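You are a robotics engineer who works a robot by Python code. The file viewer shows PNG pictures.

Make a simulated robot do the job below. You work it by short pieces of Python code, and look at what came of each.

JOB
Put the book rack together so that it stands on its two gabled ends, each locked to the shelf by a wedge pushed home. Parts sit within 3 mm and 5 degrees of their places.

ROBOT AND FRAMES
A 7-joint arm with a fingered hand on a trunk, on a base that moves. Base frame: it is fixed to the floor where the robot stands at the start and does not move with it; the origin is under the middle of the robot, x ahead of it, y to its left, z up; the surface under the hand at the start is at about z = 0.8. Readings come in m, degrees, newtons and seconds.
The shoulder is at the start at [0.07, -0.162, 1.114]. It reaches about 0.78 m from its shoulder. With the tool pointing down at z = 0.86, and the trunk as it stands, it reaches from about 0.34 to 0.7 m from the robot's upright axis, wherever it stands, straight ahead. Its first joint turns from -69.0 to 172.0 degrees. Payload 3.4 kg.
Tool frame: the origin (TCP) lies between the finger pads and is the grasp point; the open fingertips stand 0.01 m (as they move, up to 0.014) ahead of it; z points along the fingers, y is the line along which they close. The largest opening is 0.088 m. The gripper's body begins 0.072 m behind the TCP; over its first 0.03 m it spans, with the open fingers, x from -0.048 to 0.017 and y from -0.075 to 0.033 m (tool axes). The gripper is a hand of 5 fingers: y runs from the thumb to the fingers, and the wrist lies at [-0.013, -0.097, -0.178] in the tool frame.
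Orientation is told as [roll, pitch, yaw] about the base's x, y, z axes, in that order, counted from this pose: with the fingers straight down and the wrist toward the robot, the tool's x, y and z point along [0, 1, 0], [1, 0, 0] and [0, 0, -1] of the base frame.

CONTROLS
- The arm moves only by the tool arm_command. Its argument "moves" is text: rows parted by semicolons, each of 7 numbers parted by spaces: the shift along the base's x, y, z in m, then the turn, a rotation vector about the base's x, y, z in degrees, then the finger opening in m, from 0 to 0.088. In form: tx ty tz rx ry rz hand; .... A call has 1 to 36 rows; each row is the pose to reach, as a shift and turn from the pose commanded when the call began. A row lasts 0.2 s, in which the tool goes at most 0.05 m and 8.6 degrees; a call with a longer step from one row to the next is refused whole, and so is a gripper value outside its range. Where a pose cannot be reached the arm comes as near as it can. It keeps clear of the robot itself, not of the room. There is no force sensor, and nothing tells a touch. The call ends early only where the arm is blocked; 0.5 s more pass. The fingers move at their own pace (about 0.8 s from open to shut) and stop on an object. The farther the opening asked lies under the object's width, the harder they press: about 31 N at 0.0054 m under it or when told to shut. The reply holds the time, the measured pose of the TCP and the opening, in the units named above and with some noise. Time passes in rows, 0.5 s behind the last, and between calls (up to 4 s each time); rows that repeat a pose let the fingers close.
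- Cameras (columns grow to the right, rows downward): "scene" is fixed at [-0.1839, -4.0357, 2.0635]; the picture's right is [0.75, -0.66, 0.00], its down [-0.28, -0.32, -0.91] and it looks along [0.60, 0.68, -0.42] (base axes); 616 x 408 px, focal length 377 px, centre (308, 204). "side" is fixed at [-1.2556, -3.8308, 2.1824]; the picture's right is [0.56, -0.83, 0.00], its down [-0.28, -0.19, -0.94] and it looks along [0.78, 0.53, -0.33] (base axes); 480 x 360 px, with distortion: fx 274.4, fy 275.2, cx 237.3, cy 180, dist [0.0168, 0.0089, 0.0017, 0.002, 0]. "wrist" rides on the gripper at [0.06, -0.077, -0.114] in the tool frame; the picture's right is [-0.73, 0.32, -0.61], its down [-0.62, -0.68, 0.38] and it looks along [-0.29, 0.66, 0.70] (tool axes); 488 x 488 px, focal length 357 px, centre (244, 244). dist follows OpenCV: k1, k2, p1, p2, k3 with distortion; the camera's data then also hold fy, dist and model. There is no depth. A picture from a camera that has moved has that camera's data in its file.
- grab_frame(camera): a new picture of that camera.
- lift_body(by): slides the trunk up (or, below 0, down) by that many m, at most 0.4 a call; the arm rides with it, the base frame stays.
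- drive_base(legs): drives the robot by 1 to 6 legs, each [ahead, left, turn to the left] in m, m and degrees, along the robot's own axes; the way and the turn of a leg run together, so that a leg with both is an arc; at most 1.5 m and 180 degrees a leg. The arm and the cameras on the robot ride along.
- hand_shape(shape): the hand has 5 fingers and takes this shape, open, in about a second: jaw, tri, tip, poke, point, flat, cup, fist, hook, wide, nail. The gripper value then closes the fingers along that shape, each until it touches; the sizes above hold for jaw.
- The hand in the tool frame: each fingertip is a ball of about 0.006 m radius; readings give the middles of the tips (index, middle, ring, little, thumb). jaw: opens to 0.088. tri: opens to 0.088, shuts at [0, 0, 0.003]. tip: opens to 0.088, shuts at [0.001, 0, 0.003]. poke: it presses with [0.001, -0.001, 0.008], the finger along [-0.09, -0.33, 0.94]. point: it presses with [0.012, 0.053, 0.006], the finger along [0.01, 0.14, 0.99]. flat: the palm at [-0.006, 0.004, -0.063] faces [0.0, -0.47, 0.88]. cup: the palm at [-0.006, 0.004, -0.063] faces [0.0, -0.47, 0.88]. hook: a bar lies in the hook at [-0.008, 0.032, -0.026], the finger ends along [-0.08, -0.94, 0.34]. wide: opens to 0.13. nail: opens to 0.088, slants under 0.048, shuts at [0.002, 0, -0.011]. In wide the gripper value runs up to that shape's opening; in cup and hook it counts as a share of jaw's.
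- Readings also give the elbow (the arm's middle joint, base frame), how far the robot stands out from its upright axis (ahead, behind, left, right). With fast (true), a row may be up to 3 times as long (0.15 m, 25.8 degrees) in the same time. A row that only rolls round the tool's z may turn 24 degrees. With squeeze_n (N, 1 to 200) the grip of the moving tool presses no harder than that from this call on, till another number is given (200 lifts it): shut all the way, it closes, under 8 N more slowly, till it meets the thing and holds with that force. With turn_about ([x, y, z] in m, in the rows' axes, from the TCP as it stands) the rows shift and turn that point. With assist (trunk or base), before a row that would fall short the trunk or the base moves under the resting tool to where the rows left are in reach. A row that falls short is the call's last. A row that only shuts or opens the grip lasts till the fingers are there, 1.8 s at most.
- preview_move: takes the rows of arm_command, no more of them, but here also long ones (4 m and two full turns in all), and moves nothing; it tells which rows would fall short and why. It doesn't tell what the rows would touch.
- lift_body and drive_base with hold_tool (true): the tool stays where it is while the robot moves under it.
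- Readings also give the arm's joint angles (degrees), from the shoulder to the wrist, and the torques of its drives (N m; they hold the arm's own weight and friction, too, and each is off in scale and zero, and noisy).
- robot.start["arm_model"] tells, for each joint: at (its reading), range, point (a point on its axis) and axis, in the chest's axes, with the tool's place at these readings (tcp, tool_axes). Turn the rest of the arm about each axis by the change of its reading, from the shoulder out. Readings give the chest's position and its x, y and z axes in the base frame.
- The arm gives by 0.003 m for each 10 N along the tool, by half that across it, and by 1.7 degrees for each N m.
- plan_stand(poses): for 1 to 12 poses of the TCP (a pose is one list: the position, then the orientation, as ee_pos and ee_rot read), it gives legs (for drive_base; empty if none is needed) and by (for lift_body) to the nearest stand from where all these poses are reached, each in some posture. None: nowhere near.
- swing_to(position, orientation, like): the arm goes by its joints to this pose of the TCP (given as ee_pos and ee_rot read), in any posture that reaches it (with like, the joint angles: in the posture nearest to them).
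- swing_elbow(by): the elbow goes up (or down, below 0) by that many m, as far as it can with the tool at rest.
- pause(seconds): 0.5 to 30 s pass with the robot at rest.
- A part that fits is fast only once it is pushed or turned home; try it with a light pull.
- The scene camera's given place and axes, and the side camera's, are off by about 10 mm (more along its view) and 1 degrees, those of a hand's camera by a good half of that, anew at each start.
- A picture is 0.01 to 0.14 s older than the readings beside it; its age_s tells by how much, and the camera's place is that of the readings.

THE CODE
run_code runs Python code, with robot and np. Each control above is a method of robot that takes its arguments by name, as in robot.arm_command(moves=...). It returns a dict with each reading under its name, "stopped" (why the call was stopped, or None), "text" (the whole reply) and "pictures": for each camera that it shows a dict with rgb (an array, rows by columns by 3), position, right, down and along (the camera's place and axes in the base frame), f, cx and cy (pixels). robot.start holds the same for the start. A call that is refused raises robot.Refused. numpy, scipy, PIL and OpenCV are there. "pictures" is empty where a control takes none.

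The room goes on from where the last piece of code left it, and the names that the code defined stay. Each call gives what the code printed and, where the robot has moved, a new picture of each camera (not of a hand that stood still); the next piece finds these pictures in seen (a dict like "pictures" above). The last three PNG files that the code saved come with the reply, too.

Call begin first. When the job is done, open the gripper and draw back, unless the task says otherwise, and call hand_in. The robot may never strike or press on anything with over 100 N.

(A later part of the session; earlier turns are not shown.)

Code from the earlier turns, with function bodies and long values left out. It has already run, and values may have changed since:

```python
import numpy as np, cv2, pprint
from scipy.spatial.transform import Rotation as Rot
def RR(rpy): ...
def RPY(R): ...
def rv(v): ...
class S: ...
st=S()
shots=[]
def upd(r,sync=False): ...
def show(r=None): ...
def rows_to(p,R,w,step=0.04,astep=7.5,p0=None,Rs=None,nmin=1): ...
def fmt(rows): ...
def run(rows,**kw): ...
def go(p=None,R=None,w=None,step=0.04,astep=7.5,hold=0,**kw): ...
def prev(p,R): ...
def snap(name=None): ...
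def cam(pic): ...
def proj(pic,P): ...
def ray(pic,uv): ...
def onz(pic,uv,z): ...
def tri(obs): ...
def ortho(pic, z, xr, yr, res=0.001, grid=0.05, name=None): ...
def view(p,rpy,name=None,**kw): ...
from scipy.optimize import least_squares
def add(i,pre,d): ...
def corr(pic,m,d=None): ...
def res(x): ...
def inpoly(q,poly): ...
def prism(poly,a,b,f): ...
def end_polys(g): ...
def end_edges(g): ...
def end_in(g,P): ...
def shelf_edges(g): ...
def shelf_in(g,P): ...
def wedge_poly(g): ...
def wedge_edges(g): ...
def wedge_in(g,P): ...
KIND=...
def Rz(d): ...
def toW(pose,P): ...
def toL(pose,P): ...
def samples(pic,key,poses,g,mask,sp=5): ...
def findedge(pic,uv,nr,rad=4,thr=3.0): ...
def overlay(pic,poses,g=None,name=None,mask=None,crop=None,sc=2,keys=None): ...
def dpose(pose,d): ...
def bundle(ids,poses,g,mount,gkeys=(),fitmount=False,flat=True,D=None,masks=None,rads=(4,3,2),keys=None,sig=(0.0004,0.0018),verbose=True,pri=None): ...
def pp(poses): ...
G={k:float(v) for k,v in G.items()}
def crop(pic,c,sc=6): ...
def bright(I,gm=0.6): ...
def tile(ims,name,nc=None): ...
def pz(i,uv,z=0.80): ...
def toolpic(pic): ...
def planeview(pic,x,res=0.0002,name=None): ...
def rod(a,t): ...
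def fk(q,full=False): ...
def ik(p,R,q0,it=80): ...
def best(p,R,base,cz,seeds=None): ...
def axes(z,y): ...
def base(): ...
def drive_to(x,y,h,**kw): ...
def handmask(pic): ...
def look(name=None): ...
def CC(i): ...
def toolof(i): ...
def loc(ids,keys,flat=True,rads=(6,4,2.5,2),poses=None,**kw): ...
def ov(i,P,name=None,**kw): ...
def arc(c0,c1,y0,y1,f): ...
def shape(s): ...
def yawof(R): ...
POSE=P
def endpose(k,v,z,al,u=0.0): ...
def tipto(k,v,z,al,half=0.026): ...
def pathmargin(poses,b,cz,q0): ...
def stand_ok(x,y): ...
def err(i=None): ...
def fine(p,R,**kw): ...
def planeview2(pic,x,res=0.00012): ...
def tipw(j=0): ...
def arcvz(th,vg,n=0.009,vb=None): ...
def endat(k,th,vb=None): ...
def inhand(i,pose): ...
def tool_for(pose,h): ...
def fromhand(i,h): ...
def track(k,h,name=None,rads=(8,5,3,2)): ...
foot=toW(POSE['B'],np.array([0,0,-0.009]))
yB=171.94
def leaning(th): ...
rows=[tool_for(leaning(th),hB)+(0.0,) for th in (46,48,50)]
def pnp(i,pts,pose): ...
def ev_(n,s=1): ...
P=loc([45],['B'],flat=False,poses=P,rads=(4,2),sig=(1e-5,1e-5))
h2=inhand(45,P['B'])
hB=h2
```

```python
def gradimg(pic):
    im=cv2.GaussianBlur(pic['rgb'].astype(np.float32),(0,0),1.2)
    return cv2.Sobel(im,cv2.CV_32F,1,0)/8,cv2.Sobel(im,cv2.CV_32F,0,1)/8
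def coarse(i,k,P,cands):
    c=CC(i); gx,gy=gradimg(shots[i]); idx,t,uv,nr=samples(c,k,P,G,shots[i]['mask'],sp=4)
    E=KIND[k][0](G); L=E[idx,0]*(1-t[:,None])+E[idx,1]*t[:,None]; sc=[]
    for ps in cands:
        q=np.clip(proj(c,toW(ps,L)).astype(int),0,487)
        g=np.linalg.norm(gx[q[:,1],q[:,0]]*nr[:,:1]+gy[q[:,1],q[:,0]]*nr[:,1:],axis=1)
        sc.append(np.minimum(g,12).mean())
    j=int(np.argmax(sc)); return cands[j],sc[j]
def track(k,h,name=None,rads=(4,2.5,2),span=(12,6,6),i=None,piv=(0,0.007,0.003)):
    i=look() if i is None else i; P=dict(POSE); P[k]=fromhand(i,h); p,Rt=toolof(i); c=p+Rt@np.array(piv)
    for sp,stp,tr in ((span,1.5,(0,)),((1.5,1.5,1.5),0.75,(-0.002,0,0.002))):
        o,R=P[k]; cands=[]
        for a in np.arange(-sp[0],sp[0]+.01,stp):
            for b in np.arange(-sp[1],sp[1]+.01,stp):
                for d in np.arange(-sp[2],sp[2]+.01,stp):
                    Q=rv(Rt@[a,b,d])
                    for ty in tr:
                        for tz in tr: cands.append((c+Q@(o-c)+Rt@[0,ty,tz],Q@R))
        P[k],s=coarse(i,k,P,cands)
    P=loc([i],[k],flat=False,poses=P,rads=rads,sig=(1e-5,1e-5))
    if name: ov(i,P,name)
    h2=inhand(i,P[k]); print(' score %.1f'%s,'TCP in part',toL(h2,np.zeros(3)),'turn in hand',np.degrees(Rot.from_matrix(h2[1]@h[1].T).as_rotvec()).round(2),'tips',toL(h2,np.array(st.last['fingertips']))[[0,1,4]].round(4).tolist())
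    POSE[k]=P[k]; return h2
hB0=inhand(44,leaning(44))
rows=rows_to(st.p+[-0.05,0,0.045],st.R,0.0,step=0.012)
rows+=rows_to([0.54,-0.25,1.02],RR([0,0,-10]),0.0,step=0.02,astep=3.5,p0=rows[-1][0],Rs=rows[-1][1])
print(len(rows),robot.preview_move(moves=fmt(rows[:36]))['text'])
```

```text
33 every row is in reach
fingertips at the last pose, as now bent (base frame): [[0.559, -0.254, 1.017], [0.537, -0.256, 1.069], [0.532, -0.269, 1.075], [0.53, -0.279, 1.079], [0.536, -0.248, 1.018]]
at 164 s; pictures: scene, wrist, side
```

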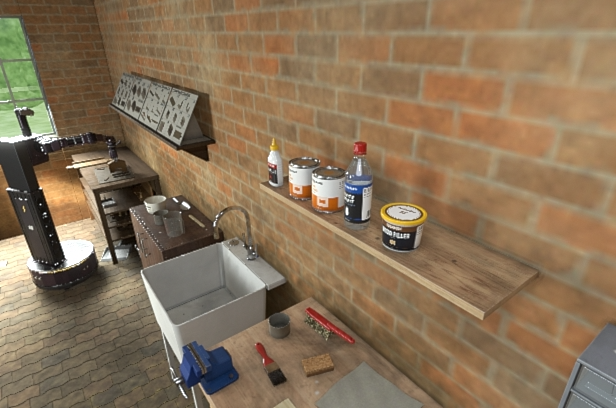

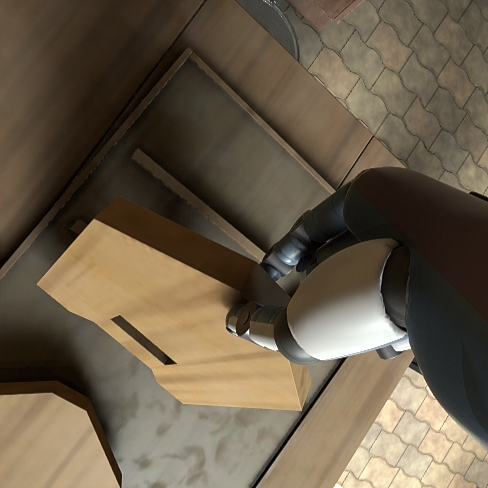

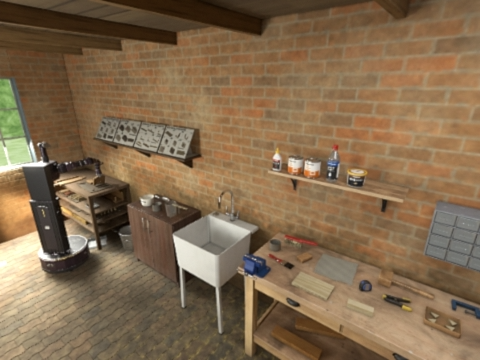

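```python
def rows_e(p1,e1,w,p0=None,e0=None,step=0.02,astep=4):
    p0=st.p if p0 is None else np.array(p0); e0=RPY(st.R) if e0 is None else np.array(e0,float); p1=np.array(p1,float); e1=np.array(e1,float)
    n=int(max(1,np.ceil(np.linalg.norm(p1-p0)/step),np.ceil(np.linalg.norm(e1-e0)/astep)))
    return [(p0+(p1-p0)*i/n,RR(e0+(e1-e0)*i/n),w) for i in range(1,n+1)]
rows=rows_to(st.p+[-0.05,0,0.05],st.R,0.0,step=0.012)
rows+=rows_e([0.54,-0.25,1.025],[0,0,-10],0.0,p0=rows[-1][0],e0=RPY(st.R))
t=robot.preview_move(moves=fmt(rows[:36]))['text']; print(len(rows),t[:300])
if t.startswith('every'):
    run(rows+rows[-1:]); show(); hB=track('B',hB0,'a.png')
```

```text
30 every row is in reach
fingertips at the last pose, as now bent (base frame): [[0.559, -0.254, 1.022], [0.537, -0.256, 1.074], [0.532, -0.269, 1.08], [0.53, -0.279, 1.084], [0.536, -0.248, 1.023]]
t 170.7 pos [0.5392, -0.2501, 1.0244] rot [0.0, 0.4, -10.2] w 0.0147 stopped None
  J [116.4, 24.8, -136.2, 102.3, 71.4, -67.7, 121.4] T [15.75, -1.1, 4.2, -2.68, -0.67, -0.53, -0.04] cmd [ 0.54  -0.25   1.025] [  0.   0. -10.]
shot 46
B [ 0.5488 -0.2454  0.8593] [  90.6     3.35 -100.42]
 score 10.2 TCP in part [-0.0026  0.1668  0.0079] turn in hand [-3.9   2.59  0.48] tips [[-0.0016, 0.1636, -0.0118], [0.0022, 0.2159, 0.0085], [-0.0024, 0.1646, 0.0121]]
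at 171 s; pictures: scene, wrist, side, a.png
```

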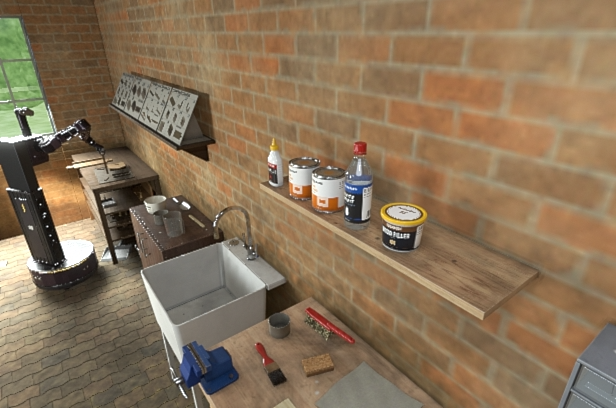

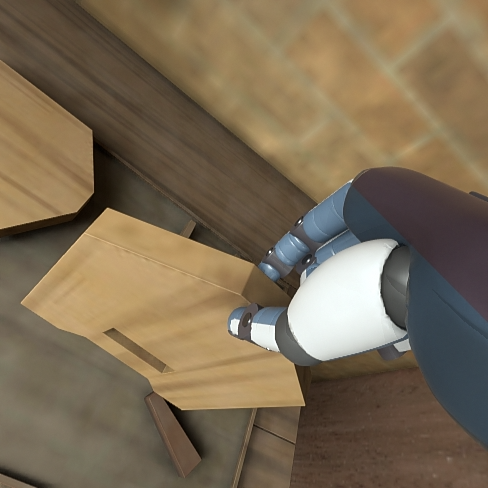

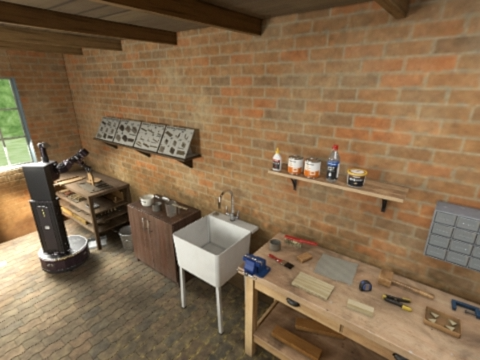

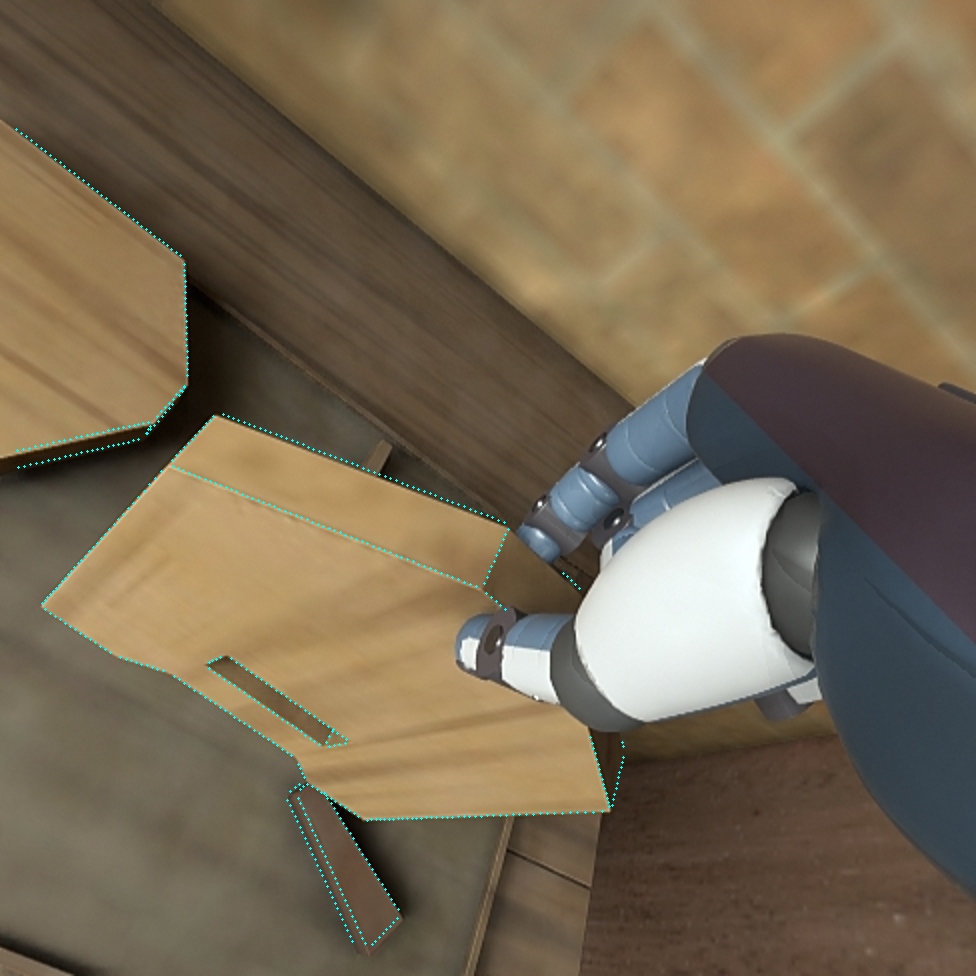

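```python
G['eT']=0.018
def upright(x,y,z,yaw): return np.array([x,y,z]),Rz(yaw)@rv([90,0,0])
rows=rows_e([0.54,-0.20,1.01],[0,0,83],0.0,astep=4); run(rows+rows[-1:]*2); hB=track('B',hB,span=(4.5,4.5,4.5))
fine(*tool_for(upright(0.545,-0.19,0.815,-7),hB),step=0.008,astep=2,hold=3); hB=track('B',hB,'a.png',span=(4.5,4.5,4.5)); show()
```

```text
shot 47
B [ 0.5391 -0.1896  0.8441] [90.74  2.36 -7.77]
 score 10.5 TCP in part [-0.0025  0.1674  0.0076] turn in hand [ 0.21 -1.05  0.44] tips [[-0.0027, 0.1639, -0.0114], [0.0032, 0.2164, 0.0084], [-0.0024, 0.1651, 0.0118]]
shot 48
B [ 0.5407 -0.1904  0.814 ] [90.01  1.17 -6.57]
 score 10.5 TCP in part [-0.0026  0.1673  0.0075] turn in hand [-0.14  1.31 -0.25] tips [[-0.0026, 0.1638, -0.0115], [0.002, 0.2164, 0.0083], [-0.0024, 0.1651, 0.0118]]
t 177.6 pos [0.5402, -0.1971, 0.9821] rot [-2.6, 0.9, 83.9] w 0.0147 stopped None
  J [92.8, 38.7, -113.0, 84.3, 100.4, -33.2, -13.9] T [16.31, 0.26, 6.57, -1.37, 0.09, 0.71, -0.01] cmd [ 0.54   -0.1978  0.9812] [-2.3  0.8 83.8]
at 178 s; pictures: scene, wrist, side, a.png
```

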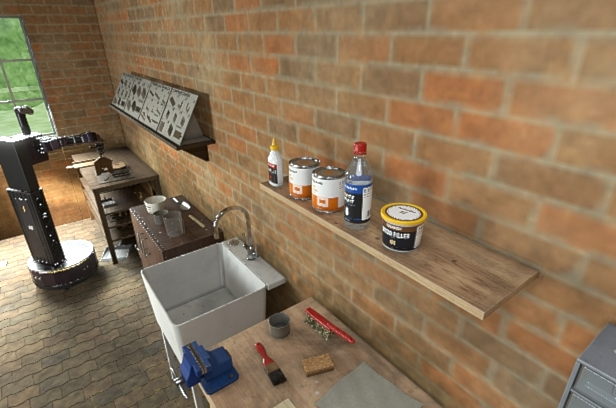

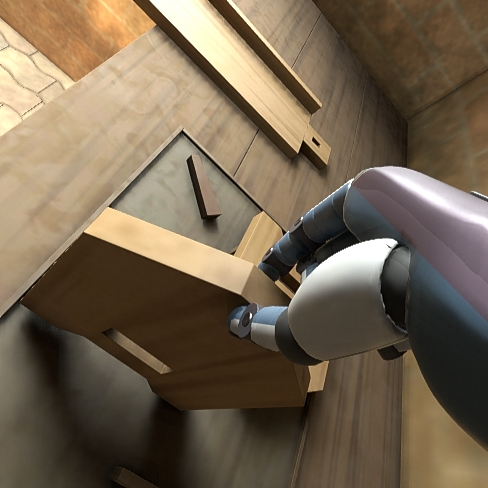

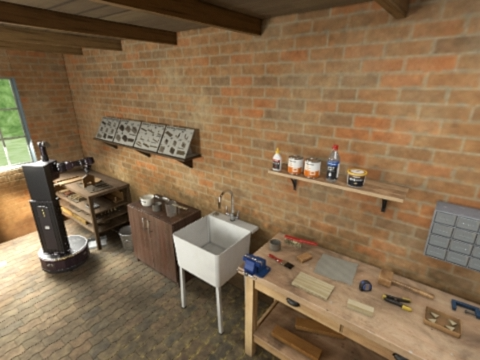

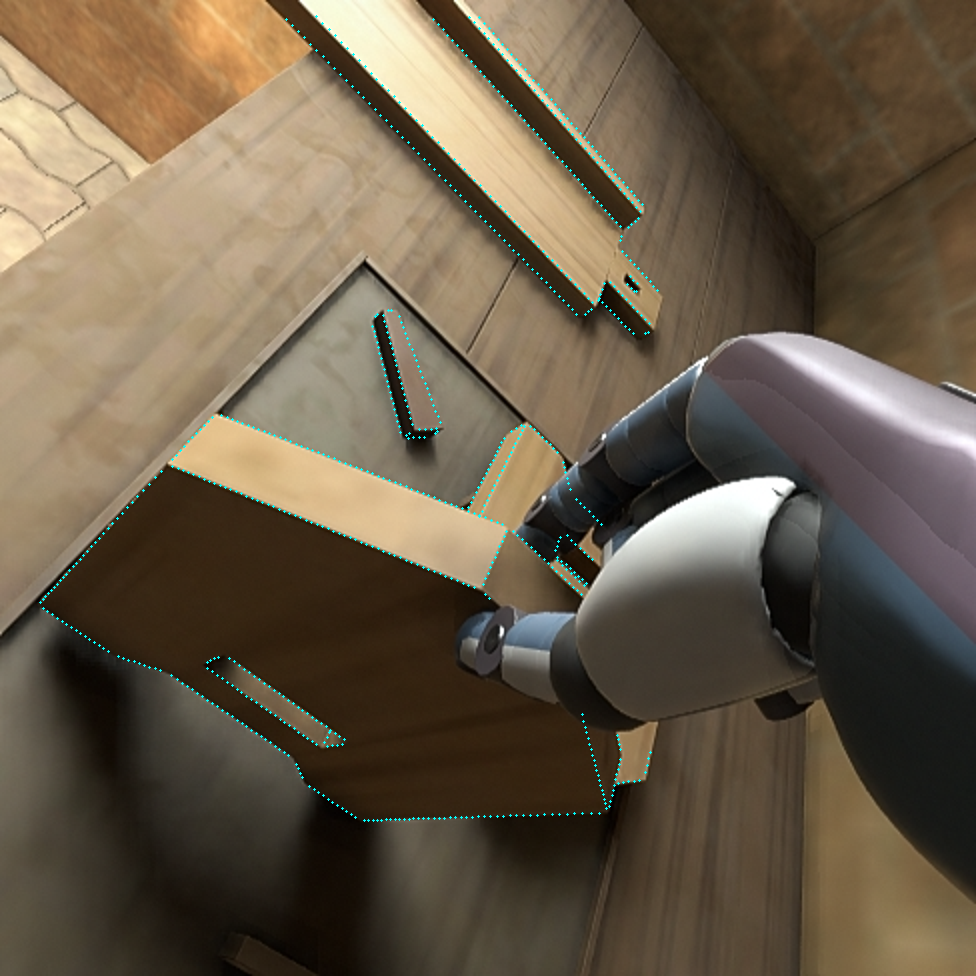

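```python
go(st.p+[0.014,-0.002,0],step=0.005); go(st.p-[0,0,0.0075],step=0.002,hold=2); hB=track('B',hB,span=(3,3,3)); show()
ty=st.R[:,1]
go(st.p+ty*0.003,w=0.010,hold=2); print(st.last['width'],st.last['fingertips'][0],st.last['fingertips'][4]); hB=track('B',hB,span=(4.5,3,3))
```

```text
shot 49
B [ 0.5575 -0.1922  0.8083] [90.02 -0.09 -6.25]
 score 10.5 TCP in part [-0.0027  0.1669  0.0076] turn in hand [ 0.13 -1.23 -0.3 ] tips [[-0.0027, 0.1635, -0.0114], [0.0029, 0.2159, 0.0085], [-0.0026, 0.1647, 0.0118]]
t 180.1 pos [0.5553, -0.1989, 0.9741] rot [-2.5, 0.8, 83.7] w 0.0145 stopped None
  J [90.3, 38.2, -110.6, 79.8, 103.2, -34.3, -19.4] T [14.69, -0.37, 5.17, -0.07, 0.09, 0.36, 0.06] cmd [ 0.554  -0.1998  0.9737] [-2.3  0.8 83.8]
0.0145 [0.0001, 0.0191, 0.0032] [0.0, -0.0042, 0.0023]
shot 50
B [ 0.5574 -0.1913  0.8078] [88.91 -0.06 -6.21]
 score 10.3 TCP in part [-0.0027  0.1666  0.0076] turn in hand [ 1.   -0.04 -0.03] tips [[-0.0027, 0.1635, -0.0115], [0.0029, 0.2156, 0.0093], [-0.0026, 0.1643, 0.0118]]
at 181 s; pictures: scene, wrist, side
```

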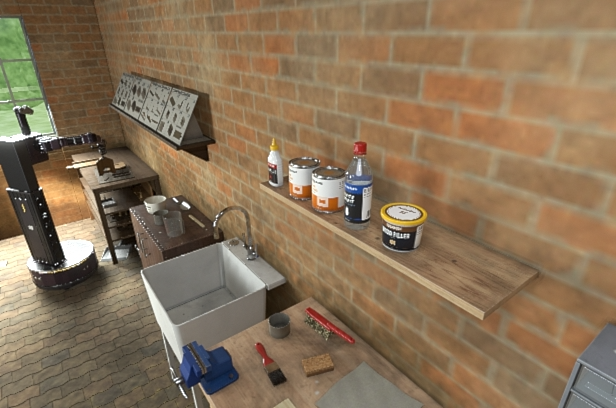

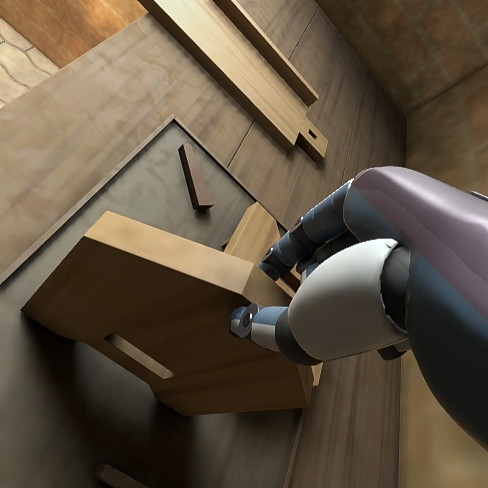

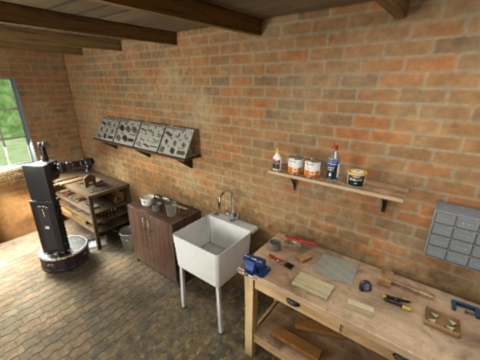

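```python
go(w=0.019,hold=2); print(st.last['width'],st.last['fingertips'][0],st.last['fingertips'][4]); hB=track('B',hB,span=(4.5,3,3))
go(st.p+ty*0.002,w=0.026,hold=2); print(st.last['width'],st.last['fingertips'][0],st.last['fingertips'][4]); 
go(st.p+ty*0.001,w=0.04,hold=4); print(st.last['width'],st.last['fingertips'][0],st.last['fingertips'][4])
i1=look(); P=dict(POSE); P['B']=upright(*POSE['B'][0],-6.2); P=loc([i1],['B'],flat=False,poses=P,rads=(6,4,2)); ov(i1,P,'a.png'); POSE['B']=P['B']
```

```text
0.0197 [0.0003, 0.022, 0.0027] [0.0003, -0.0074, 0.0018]
shot 51
B [ 0.5579 -0.1922  0.8077] [89.21 -0.08 -6.37]
 score 10.5 TCP in part [-0.0027  0.1649  0.0076] turn in hand [-0.25 -0.01  0.02] tips [[-0.0029, 0.1622, -0.0144], [0.003, 0.2139, 0.0091], [-0.0029, 0.1631, 0.015]]
0.0183 [-0.0005, 0.0174, 0.0029] [0.0001, -0.0113, 0.0023]
0.0403 [-0.0003, 0.0264, 0.0025] [-0.0008, -0.0272, 0.0025]
shot 52
B [ 0.5591 -0.1935  0.8088] [90.23 -0.06 -6.17]
at 184 s; pictures: scene, wrist, side, a.png
```

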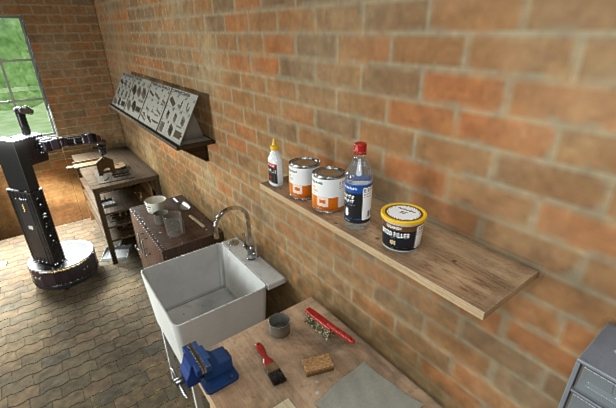

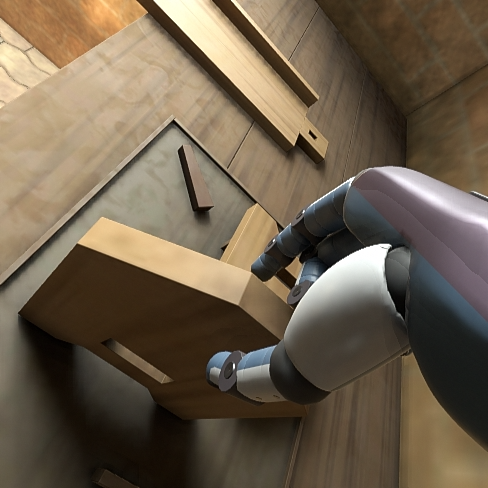

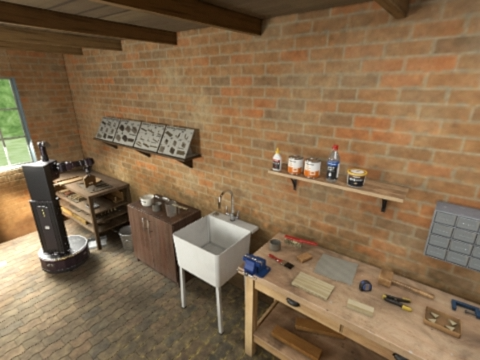

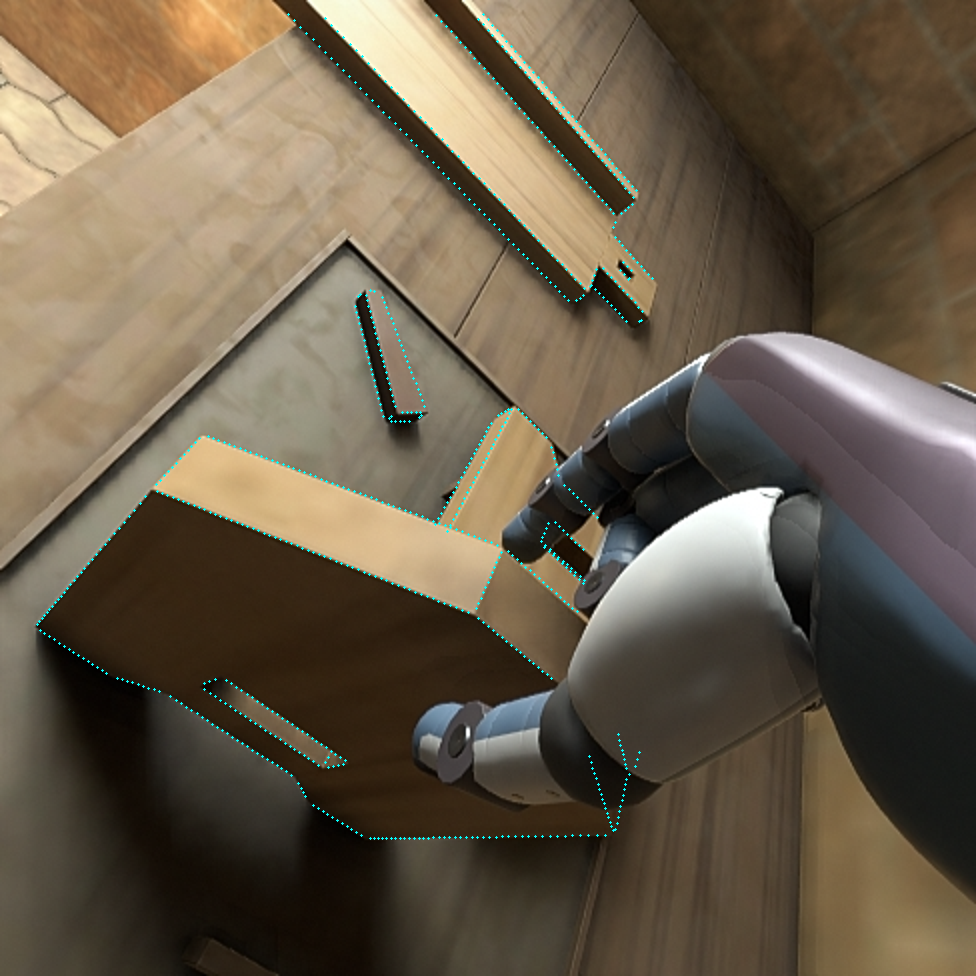

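```python
go(st.p+[0,0,0.055],step=0.015); shape('jaw'); go(R=[0,0,83.8],w=0.042,hold=4); i1=look()
P=loc([52,i1],['B'],flat=False,rads=(4,2)); POSE['B']=P['B']
yB=yawof(POSE['B'][1]); g=toW(upright(*POSE['B'][0],yB),np.array([0,0.143,0]))
fine(g+[0,0,0.05],[0,0,yB+90],step=0.01,hold=1)
fine(g+[0,0,0.010],[0,0,yB+90],step=0.01,hold=1); i1=look(); P=loc([i1],['B'],flat=False,rads=(4,2)); print(toL(P['B'],toolof(i1)[0]),st.last['joint torques'])
go(st.p-[0,0,0.010],step=0.005,hold=1); i1=look(); P=loc([i1],['B'],flat=False,rads=(4,2)); print(toL(P['B'],toolof(i1)[0]),st.last['joint torques']); ov(i1,P,'a.png')
hB=inhand(i1,P['B'])
go(w=0.024,hold=1); go(w=0.0,hold=3,squeeze_n=200); show(); print(st.last['fingertips'])
hB=track('B',hB,'b.png',span=(4.5,3,6))
```

```text
shot 53
B [ 0.5591 -0.1925  0.8076] [90.08 -0.14 -6.26]
shot 54
B [ 0.5591 -0.1929  0.8064] [90.   -0.09 -6.22]
[0.0014 0.1541 0.0007] [14.84, -0.09, 5.67, -0.84, 0.13, 0.46, -0.01]
shot 55
B [ 0.5593 -0.1923  0.8093] [90.05 -0.15 -6.3 ]
[0.0014 0.1436 0.0001] [14.77, -0.02, 5.46, -0.83, 0.13, 0.46, -0.05]
t 193.7 pos [0.5601, -0.1914, 0.9509] rot [0.3, 0.5, 83.5] w 0.0071 stopped None
  J [85.5, 35.8, -107.7, 72.8, 109.3, -35.2, -26.6] T [15.02, 0.14, 5.48, -0.82, 0.17, 0.46, -0.01] cmd [ 0.5585 -0.1927  0.951 ] [ 0.4 -0.  83.6]
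[[0.0055, 0.0126, 0.0043], [-0.008, 0.0101, 0.0031], [-0.0234, 0.0078, -0.0008], [-0.0358, 0.0071, -0.0112], [0.0034, -0.0119, 0.0026]]
shot 56
B [ 0.5566 -0.1961  0.8075] [ 88.65  -0.07 -16.05]
 score 8.2 TCP in part [ 0.0027  0.1437 -0.0001] turn in hand [1.43 0.18 9.43] tips [[-0.0049, 0.1397, -0.0117], [0.0089, 0.1408, -0.0115], [0.0013, 0.1409, 0.0121]]
at 194 s; pictures: scene, wrist, side, a.png, b.png
```

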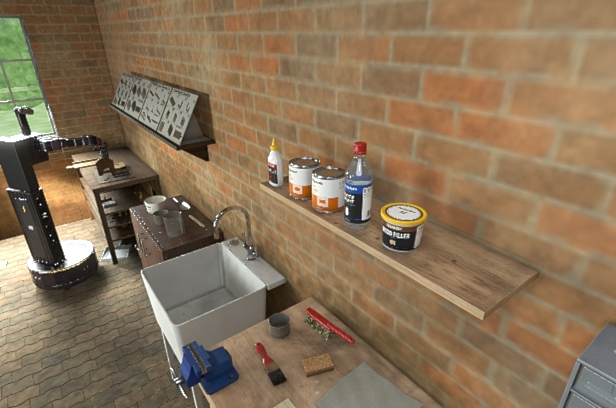

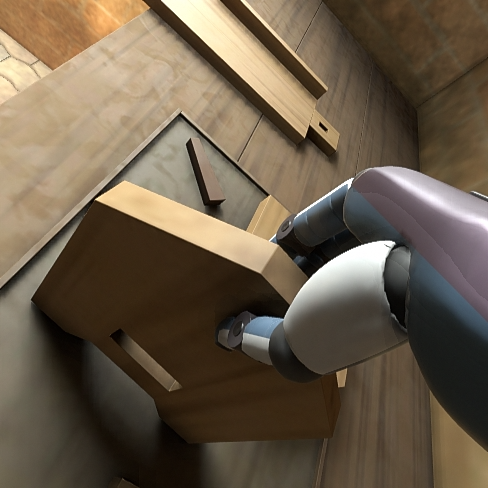

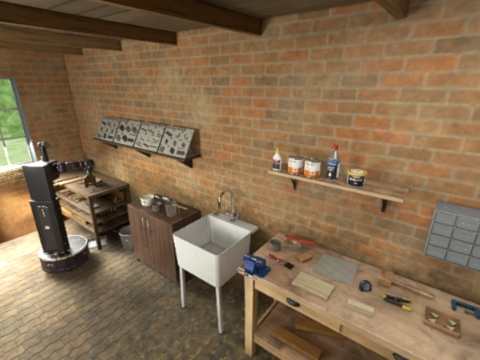

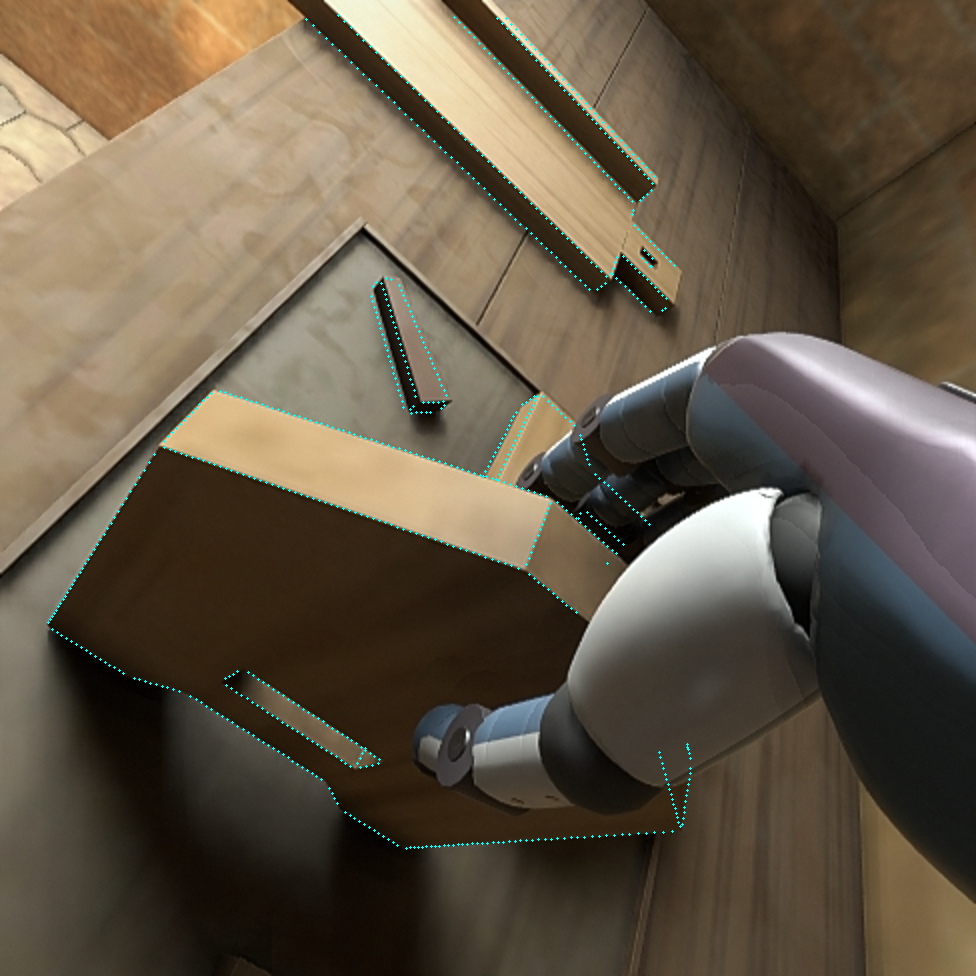

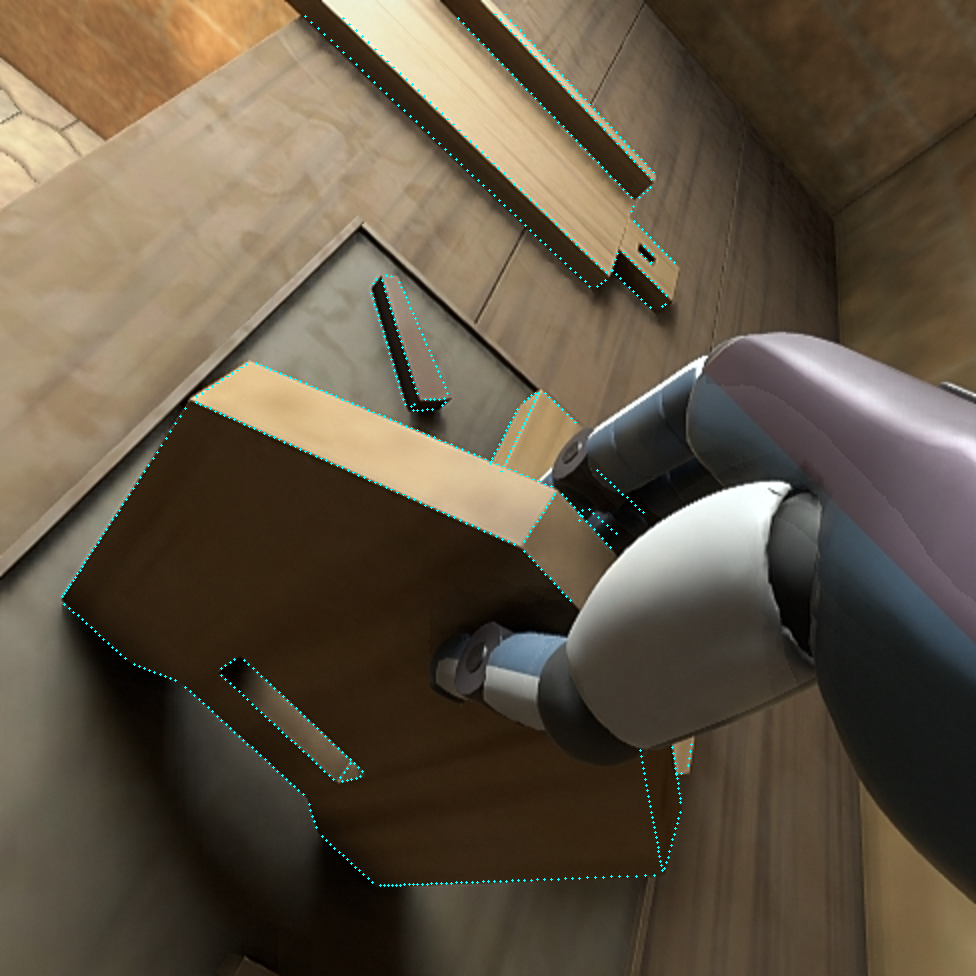

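```python
go(st.p+[0,0,0.055],step=0.012,hold=2); hB=track('B',hB,span=(4.5,3,6))
Rk=st.R.copy()
for a in (-15,0,15,0):
    go(R=Rk@rv([a,0,0]),astep=3,hold=2); print(a); h_=track('B',hB,span=(6,3,4.5))
upd(robot.pause(seconds=8)); hB=track('B',hB,'a.png',span=(3,3,4.5)); print(st.last['fingertips'])
```

```text
shot 57
B [ 0.5558 -0.1935  0.8619] [ 88.83  -0.51 -16.85]
 score 10.8 TCP in part [ 0.0024  0.1436 -0.0005] turn in hand [-0.18 -0.53  0.69] tips [[-0.0053, 0.1396, -0.012], [0.0084, 0.1406, -0.0119], [0.0029, 0.1414, 0.0126]]
-15
shot 58
B [ 0.5621 -0.1609  0.8658] [103.15   1.61 -15.55]
 score 10.9 TCP in part [ 0.002   0.1437 -0.0007] turn in hand [ 0.53 -0.14 -1.15] tips [[-0.0055, 0.1398, -0.0123], [0.0082, 0.1407, -0.012], [0.0035, 0.1414, 0.0127]]
0
shot 59
B [ 0.5586 -0.1957  0.8628] [ 89.26  -0.65 -14.58]
 score 10.7 TCP in part [ 0.0016  0.1438 -0.0007] turn in hand [-0.08 -0.43 -2.29] tips [[-0.0057, 0.1398, -0.0124], [0.0099, 0.1396, -0.012], [0.0028, 0.1417, 0.0128]]
15
shot 60
B [ 0.5515 -0.2295  0.8681] [ 75.56  -0.93 -11.44]
 score 10.6 TCP in part [ 0.0009  0.1439 -0.0011] turn in hand [-1.48  0.39 -5.21] tips [[-0.0044, 0.1396, -0.0123], [0.0089, 0.1394, -0.0121], [0.0034, 0.1414, 0.0119]]
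0
shot 61
B [ 0.5588 -0.1939  0.8632] [ 90.52   0.04 -10.65]
 score 9.7 TCP in part [ 0.0007  0.1439 -0.0014] turn in hand [-1.42  0.29 -6.09] tips [[-0.0036, 0.1392, -0.0125], [0.0089, 0.1395, -0.0123], [0.0027, 0.1422, 0.0122]]
shot 62
B [ 0.5594 -0.1945  0.8632] [ 90.37  -0.49 -12.39]
 score 10.0 TCP in part [ 0.0012  0.144  -0.0014] turn in hand [-1.25 -0.23 -4.35] tips [[-0.0044, 0.1403, -0.0123], [0.0108, 0.14, -0.0125], [0.003, 0.141, 0.0123]]
[[0.0044, 0.0114, 0.0037], [-0.0108, 0.0101, 0.0038], [-0.0228, 0.0094, -0.0001], [-0.0363, 0.0072, -0.0108], [-0.0005, -0.0138, 0.0031]]
at 210 s; pictures: scene, wrist, side, a.png
```

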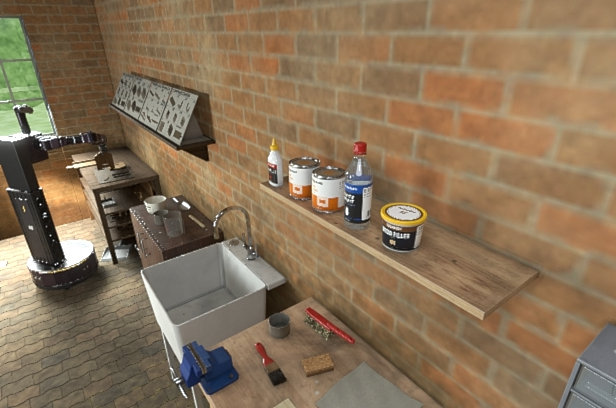

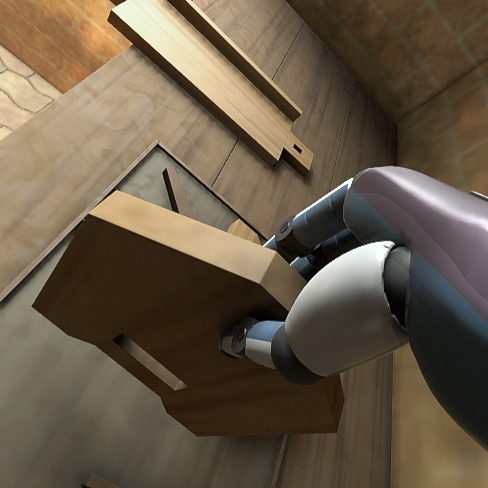

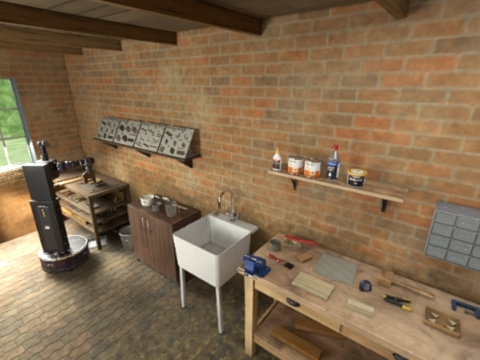

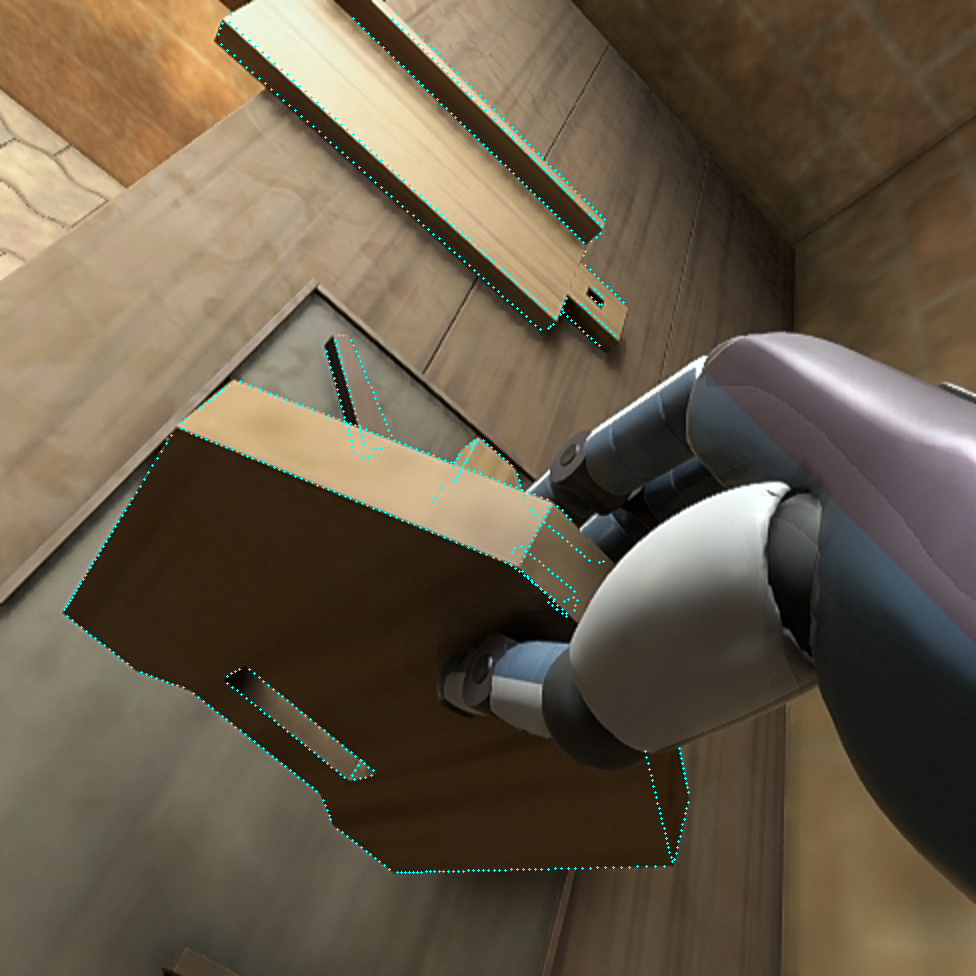

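```python
poses=[(np.array(p),RR([0,0,177+5])) for p in [(0.25,0.276,0.95),(0.28,0.275,0.90),(0.35,0.27,0.90),(0.36,0.27,0.96),(0.47,0.265,0.95)]]
res_=[]
for x,y in [(0.04,-0.1),(0.08,-0.05),(0.05,0.0),(0.09,0.05),(0.0,0.0),(0.0,0.1),(0.05,0.1),(-0.05,0.05)]:
    if not stand_ok(x,y): print('no',x,y); continue
    for h in (75,90,105):
        for cz in (1.2,1.3,1.4):
            m,qs=pathmargin(poses,(x,y,h),cz,[39,84,-70,110,116,-49,-83]); res_.append((round(m,1),x,y,h,cz,qs))
res_.sort(key=lambda a:-a[0])
for r in res_[:10]: print(r[:5],r[5][1],r[5][-1])
```

```text
(np.float64(23.9), 0.09, 0.05, 90, 1.4) [ 11.  66. -69. 107.  87. -31. -76.] [ -26.   80.  -24.   89.  128.  -51. -124.]
(np.float64(21.6), 0.05, 0.1, 105, 1.4) [  8.  80. -94. 108.  26.   9. -12.] [-14.  91. -83.  80.  17.  49.  -5.]
(np.float64(19.4), 0.08, -0.05, 105, 1.3) [ 15.  87. -65. 114. 115. -28. -84.] [  68.  103. -113.   88.  142.  -59. -124.]
(np.float64(18.5), 0.09, 0.05, 75, 1.4) [ 25.  53. -74. 102.  83. -46. -76.] [  25.   69.  -62.   86.  112.  -63. -112.]
(np.float64(18.1), 0.05, 0.0, 90, 1.3) [ 22.  78. -64. 115. 101. -42. -77.] [  22.   93.  -63.   89.  137.  -62. -122.]
(np.float64(16.3), 0.05, 0.1, 75, 1.4) [ 17.  61. -70. 105.  88. -43. -85.] [  12.   74.  -51.   83.  116.  -65. -122.]
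(np.float64(14.6), 0.05, 0.0, 105, 1.3) [  27.   94.  -87.  118.  130.  -21. -104.] [  84.  112. -125.   88.  135.  -66. -126.]
(np.float64(14.1), 0.08, -0.05, 90, 1.3) [ 32.  69. -67. 110.  98. -48. -70.] [  19.   84.  -49.   87.  126.  -67. -109.]
(np.float64(13.5), 0.08, -0.05, 90, 1.4) [ 21.  56. -62.  90.  97. -46. -84.] [  14.   69.  -44.   70.  118.  -67. -117.]
(np.float64(13.1), 0.05, 0.1, 90, 1.4) [  1.  73. -66. 108.  98. -25. -91.] [ -21.   88.  -45.   84.  151.  -48. -147.]
at 210 s; pictures: none, as the robot has not moved
```

```python
b=base(); tgt=np.r_[b[:2],0]+Rz(b[2])@[0.40,-0.20,1.02]
print(tgt,prev(tgt,[0,0,b[2]+80])[:200])
upd(robot.lift_body(by=0.15,hold_tool=True),True); show(); print(st.last['chest position'])
run(rows_e(tgt,[0,0,b[2]+80],0.0,astep=5)); show()
drive_to(-0.01,0.02,90); show(); drive_to(0.075,0.03,90); show()
hB=track('B',hB,'a.png',span=(3,3,6))
```

```text
[ 0.438  -0.3678  1.02  ] every row is in reach
fingertips at the last pose, as now bent (base frame): [[0.429, -0.359, 1.016], [0.444, -0.354, 1.016], [0.456, -0.351, 1.02], [0.469, -0.348, 1.031], [0.443, -0.38, 1.017]]
t 213.2 pos [0.5599, -0.1917, 1.0057] rot [0.3, 0.1, 83.6] w 0.0055 stopped None
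  J [69.6, 29.4, -101.2, 57.3, 112.5, -30.8, -41.6] T [17.26, 1.34, 5.04, 0.1, 0.18, 0.56, 0.04] cmd [ 0.5599 -0.1917  1.0057] [ 0.3  0.1 83.6]
[-0.0077, -0.3975, 1.4097]
t 215.8 pos [0.4364, -0.3683, 1.0212] rot [0.0, 0.1, 110.4] w 0.0057 stopped None
  J [65.7, 63.8, -101.7, 100.1, 110.4, -35.3, -64.9] T [9.76, 3.86, 5.38, 1.53, 0.31, 0.21, 0.09] cmd [ 0.438  -0.3678  1.02  ] [  0.    0.  110.4]
base [-0.0176, 0.0187, 91.1] None [0.456, 0.261, 0.261, 0.496]
t 220.9 pos [0.1746, 0.426, 1.0203] rot [0.2, 0.1, 170.8] w 0.0055 stopped None
  J [65.7, 63.8, -101.7, 100.1, 110.4, -35.3, -64.9] T [9.83, 4.14, 5.58, 1.04, 0.42, 0.28, -0.02] cmd [0.1746 0.426  1.0203] [  0.2   0.1 170.8]
base [0.0732, 0.035, 89.7] None [0.456, 0.261, 0.261, 0.498]
t 222.6 pos [0.2785, 0.4338, 1.02] rot [0.2, 0.0, 169.6] w 0.0055 stopped None
  J [65.7, 63.8, -101.7, 100.1, 110.5, -35.3, -64.9] T [10.78, 2.74, 5.23, 1.38, 0.36, 0.36, 0.06] cmd [0.2785 0.4338 1.02  ] [  0.2   0.  169.6]
shot 63
B [0.2792 0.4352 0.8763] [91.02 -1.29 72.36]
 score 11.5 TCP in part [ 0.0009  0.1441 -0.0015] turn in hand [-0.41 -0.74  1.29] tips [[-0.0059, 0.1401, -0.012], [0.0089, 0.1402, -0.0127], [0.0028, 0.1411, 0.0119]]
at 223 s; pictures: scene, wrist, side, a.png
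```

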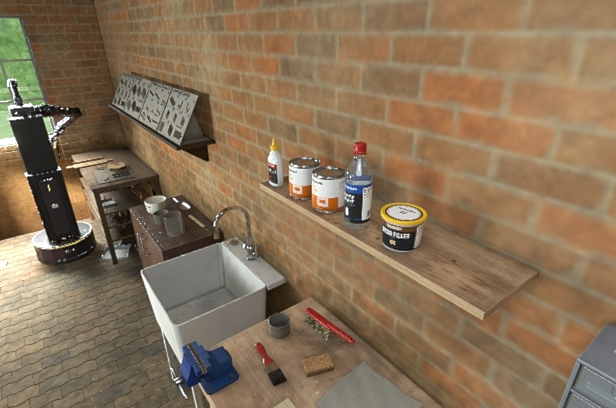

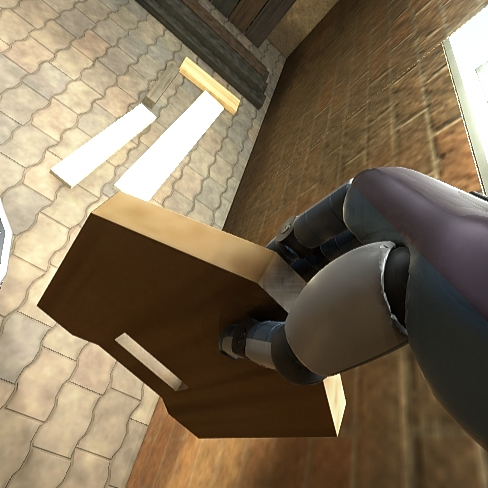

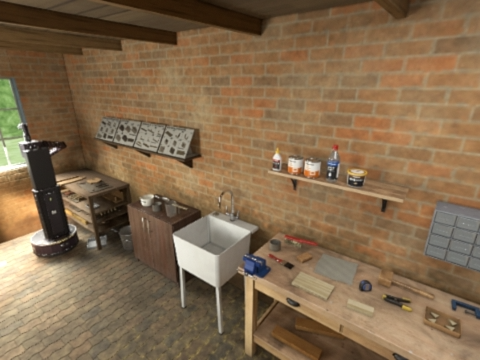

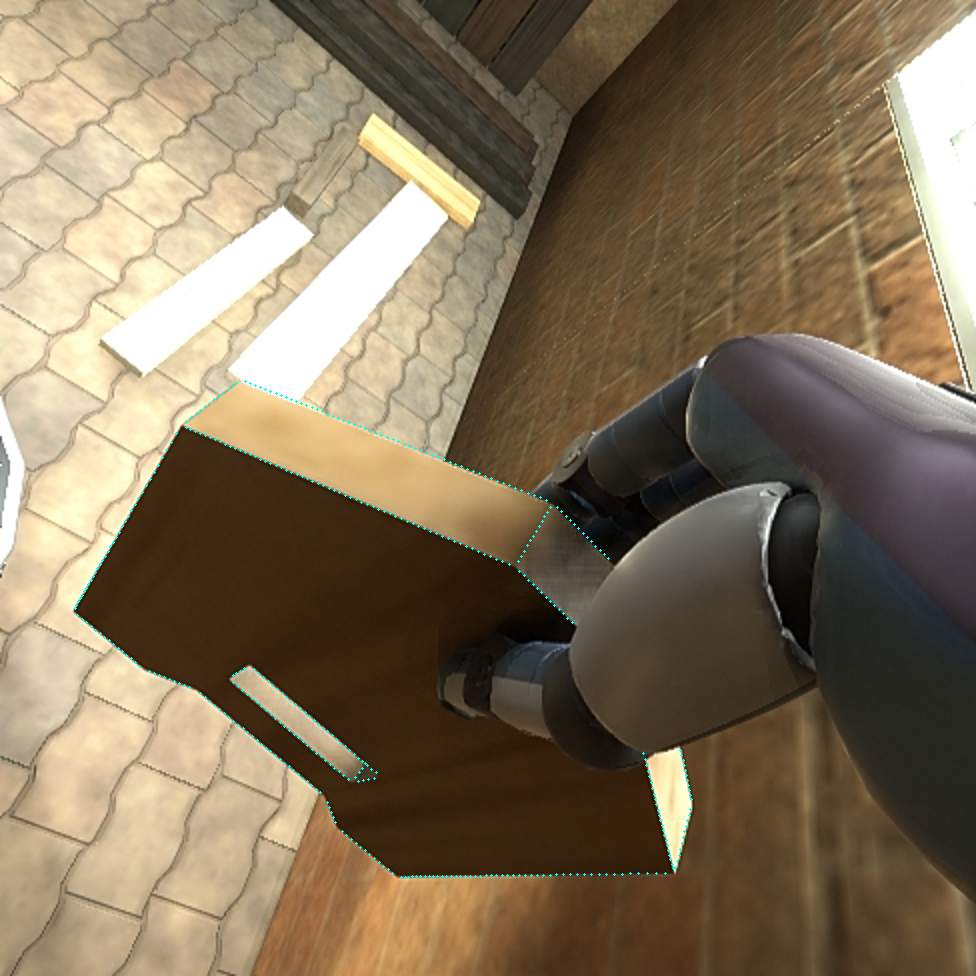

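```python
tile([crop(shots[27],(160,225,290,375),5),crop(shots[26],(105,275,235,425),5)],'a.png')
tile([crop(shots[28],(65,150,185,270),6),crop(shots[23],(95,255,255,415),4.5)],'b.png')
```

```text
at 223 s; pictures: a.png, b.png
```

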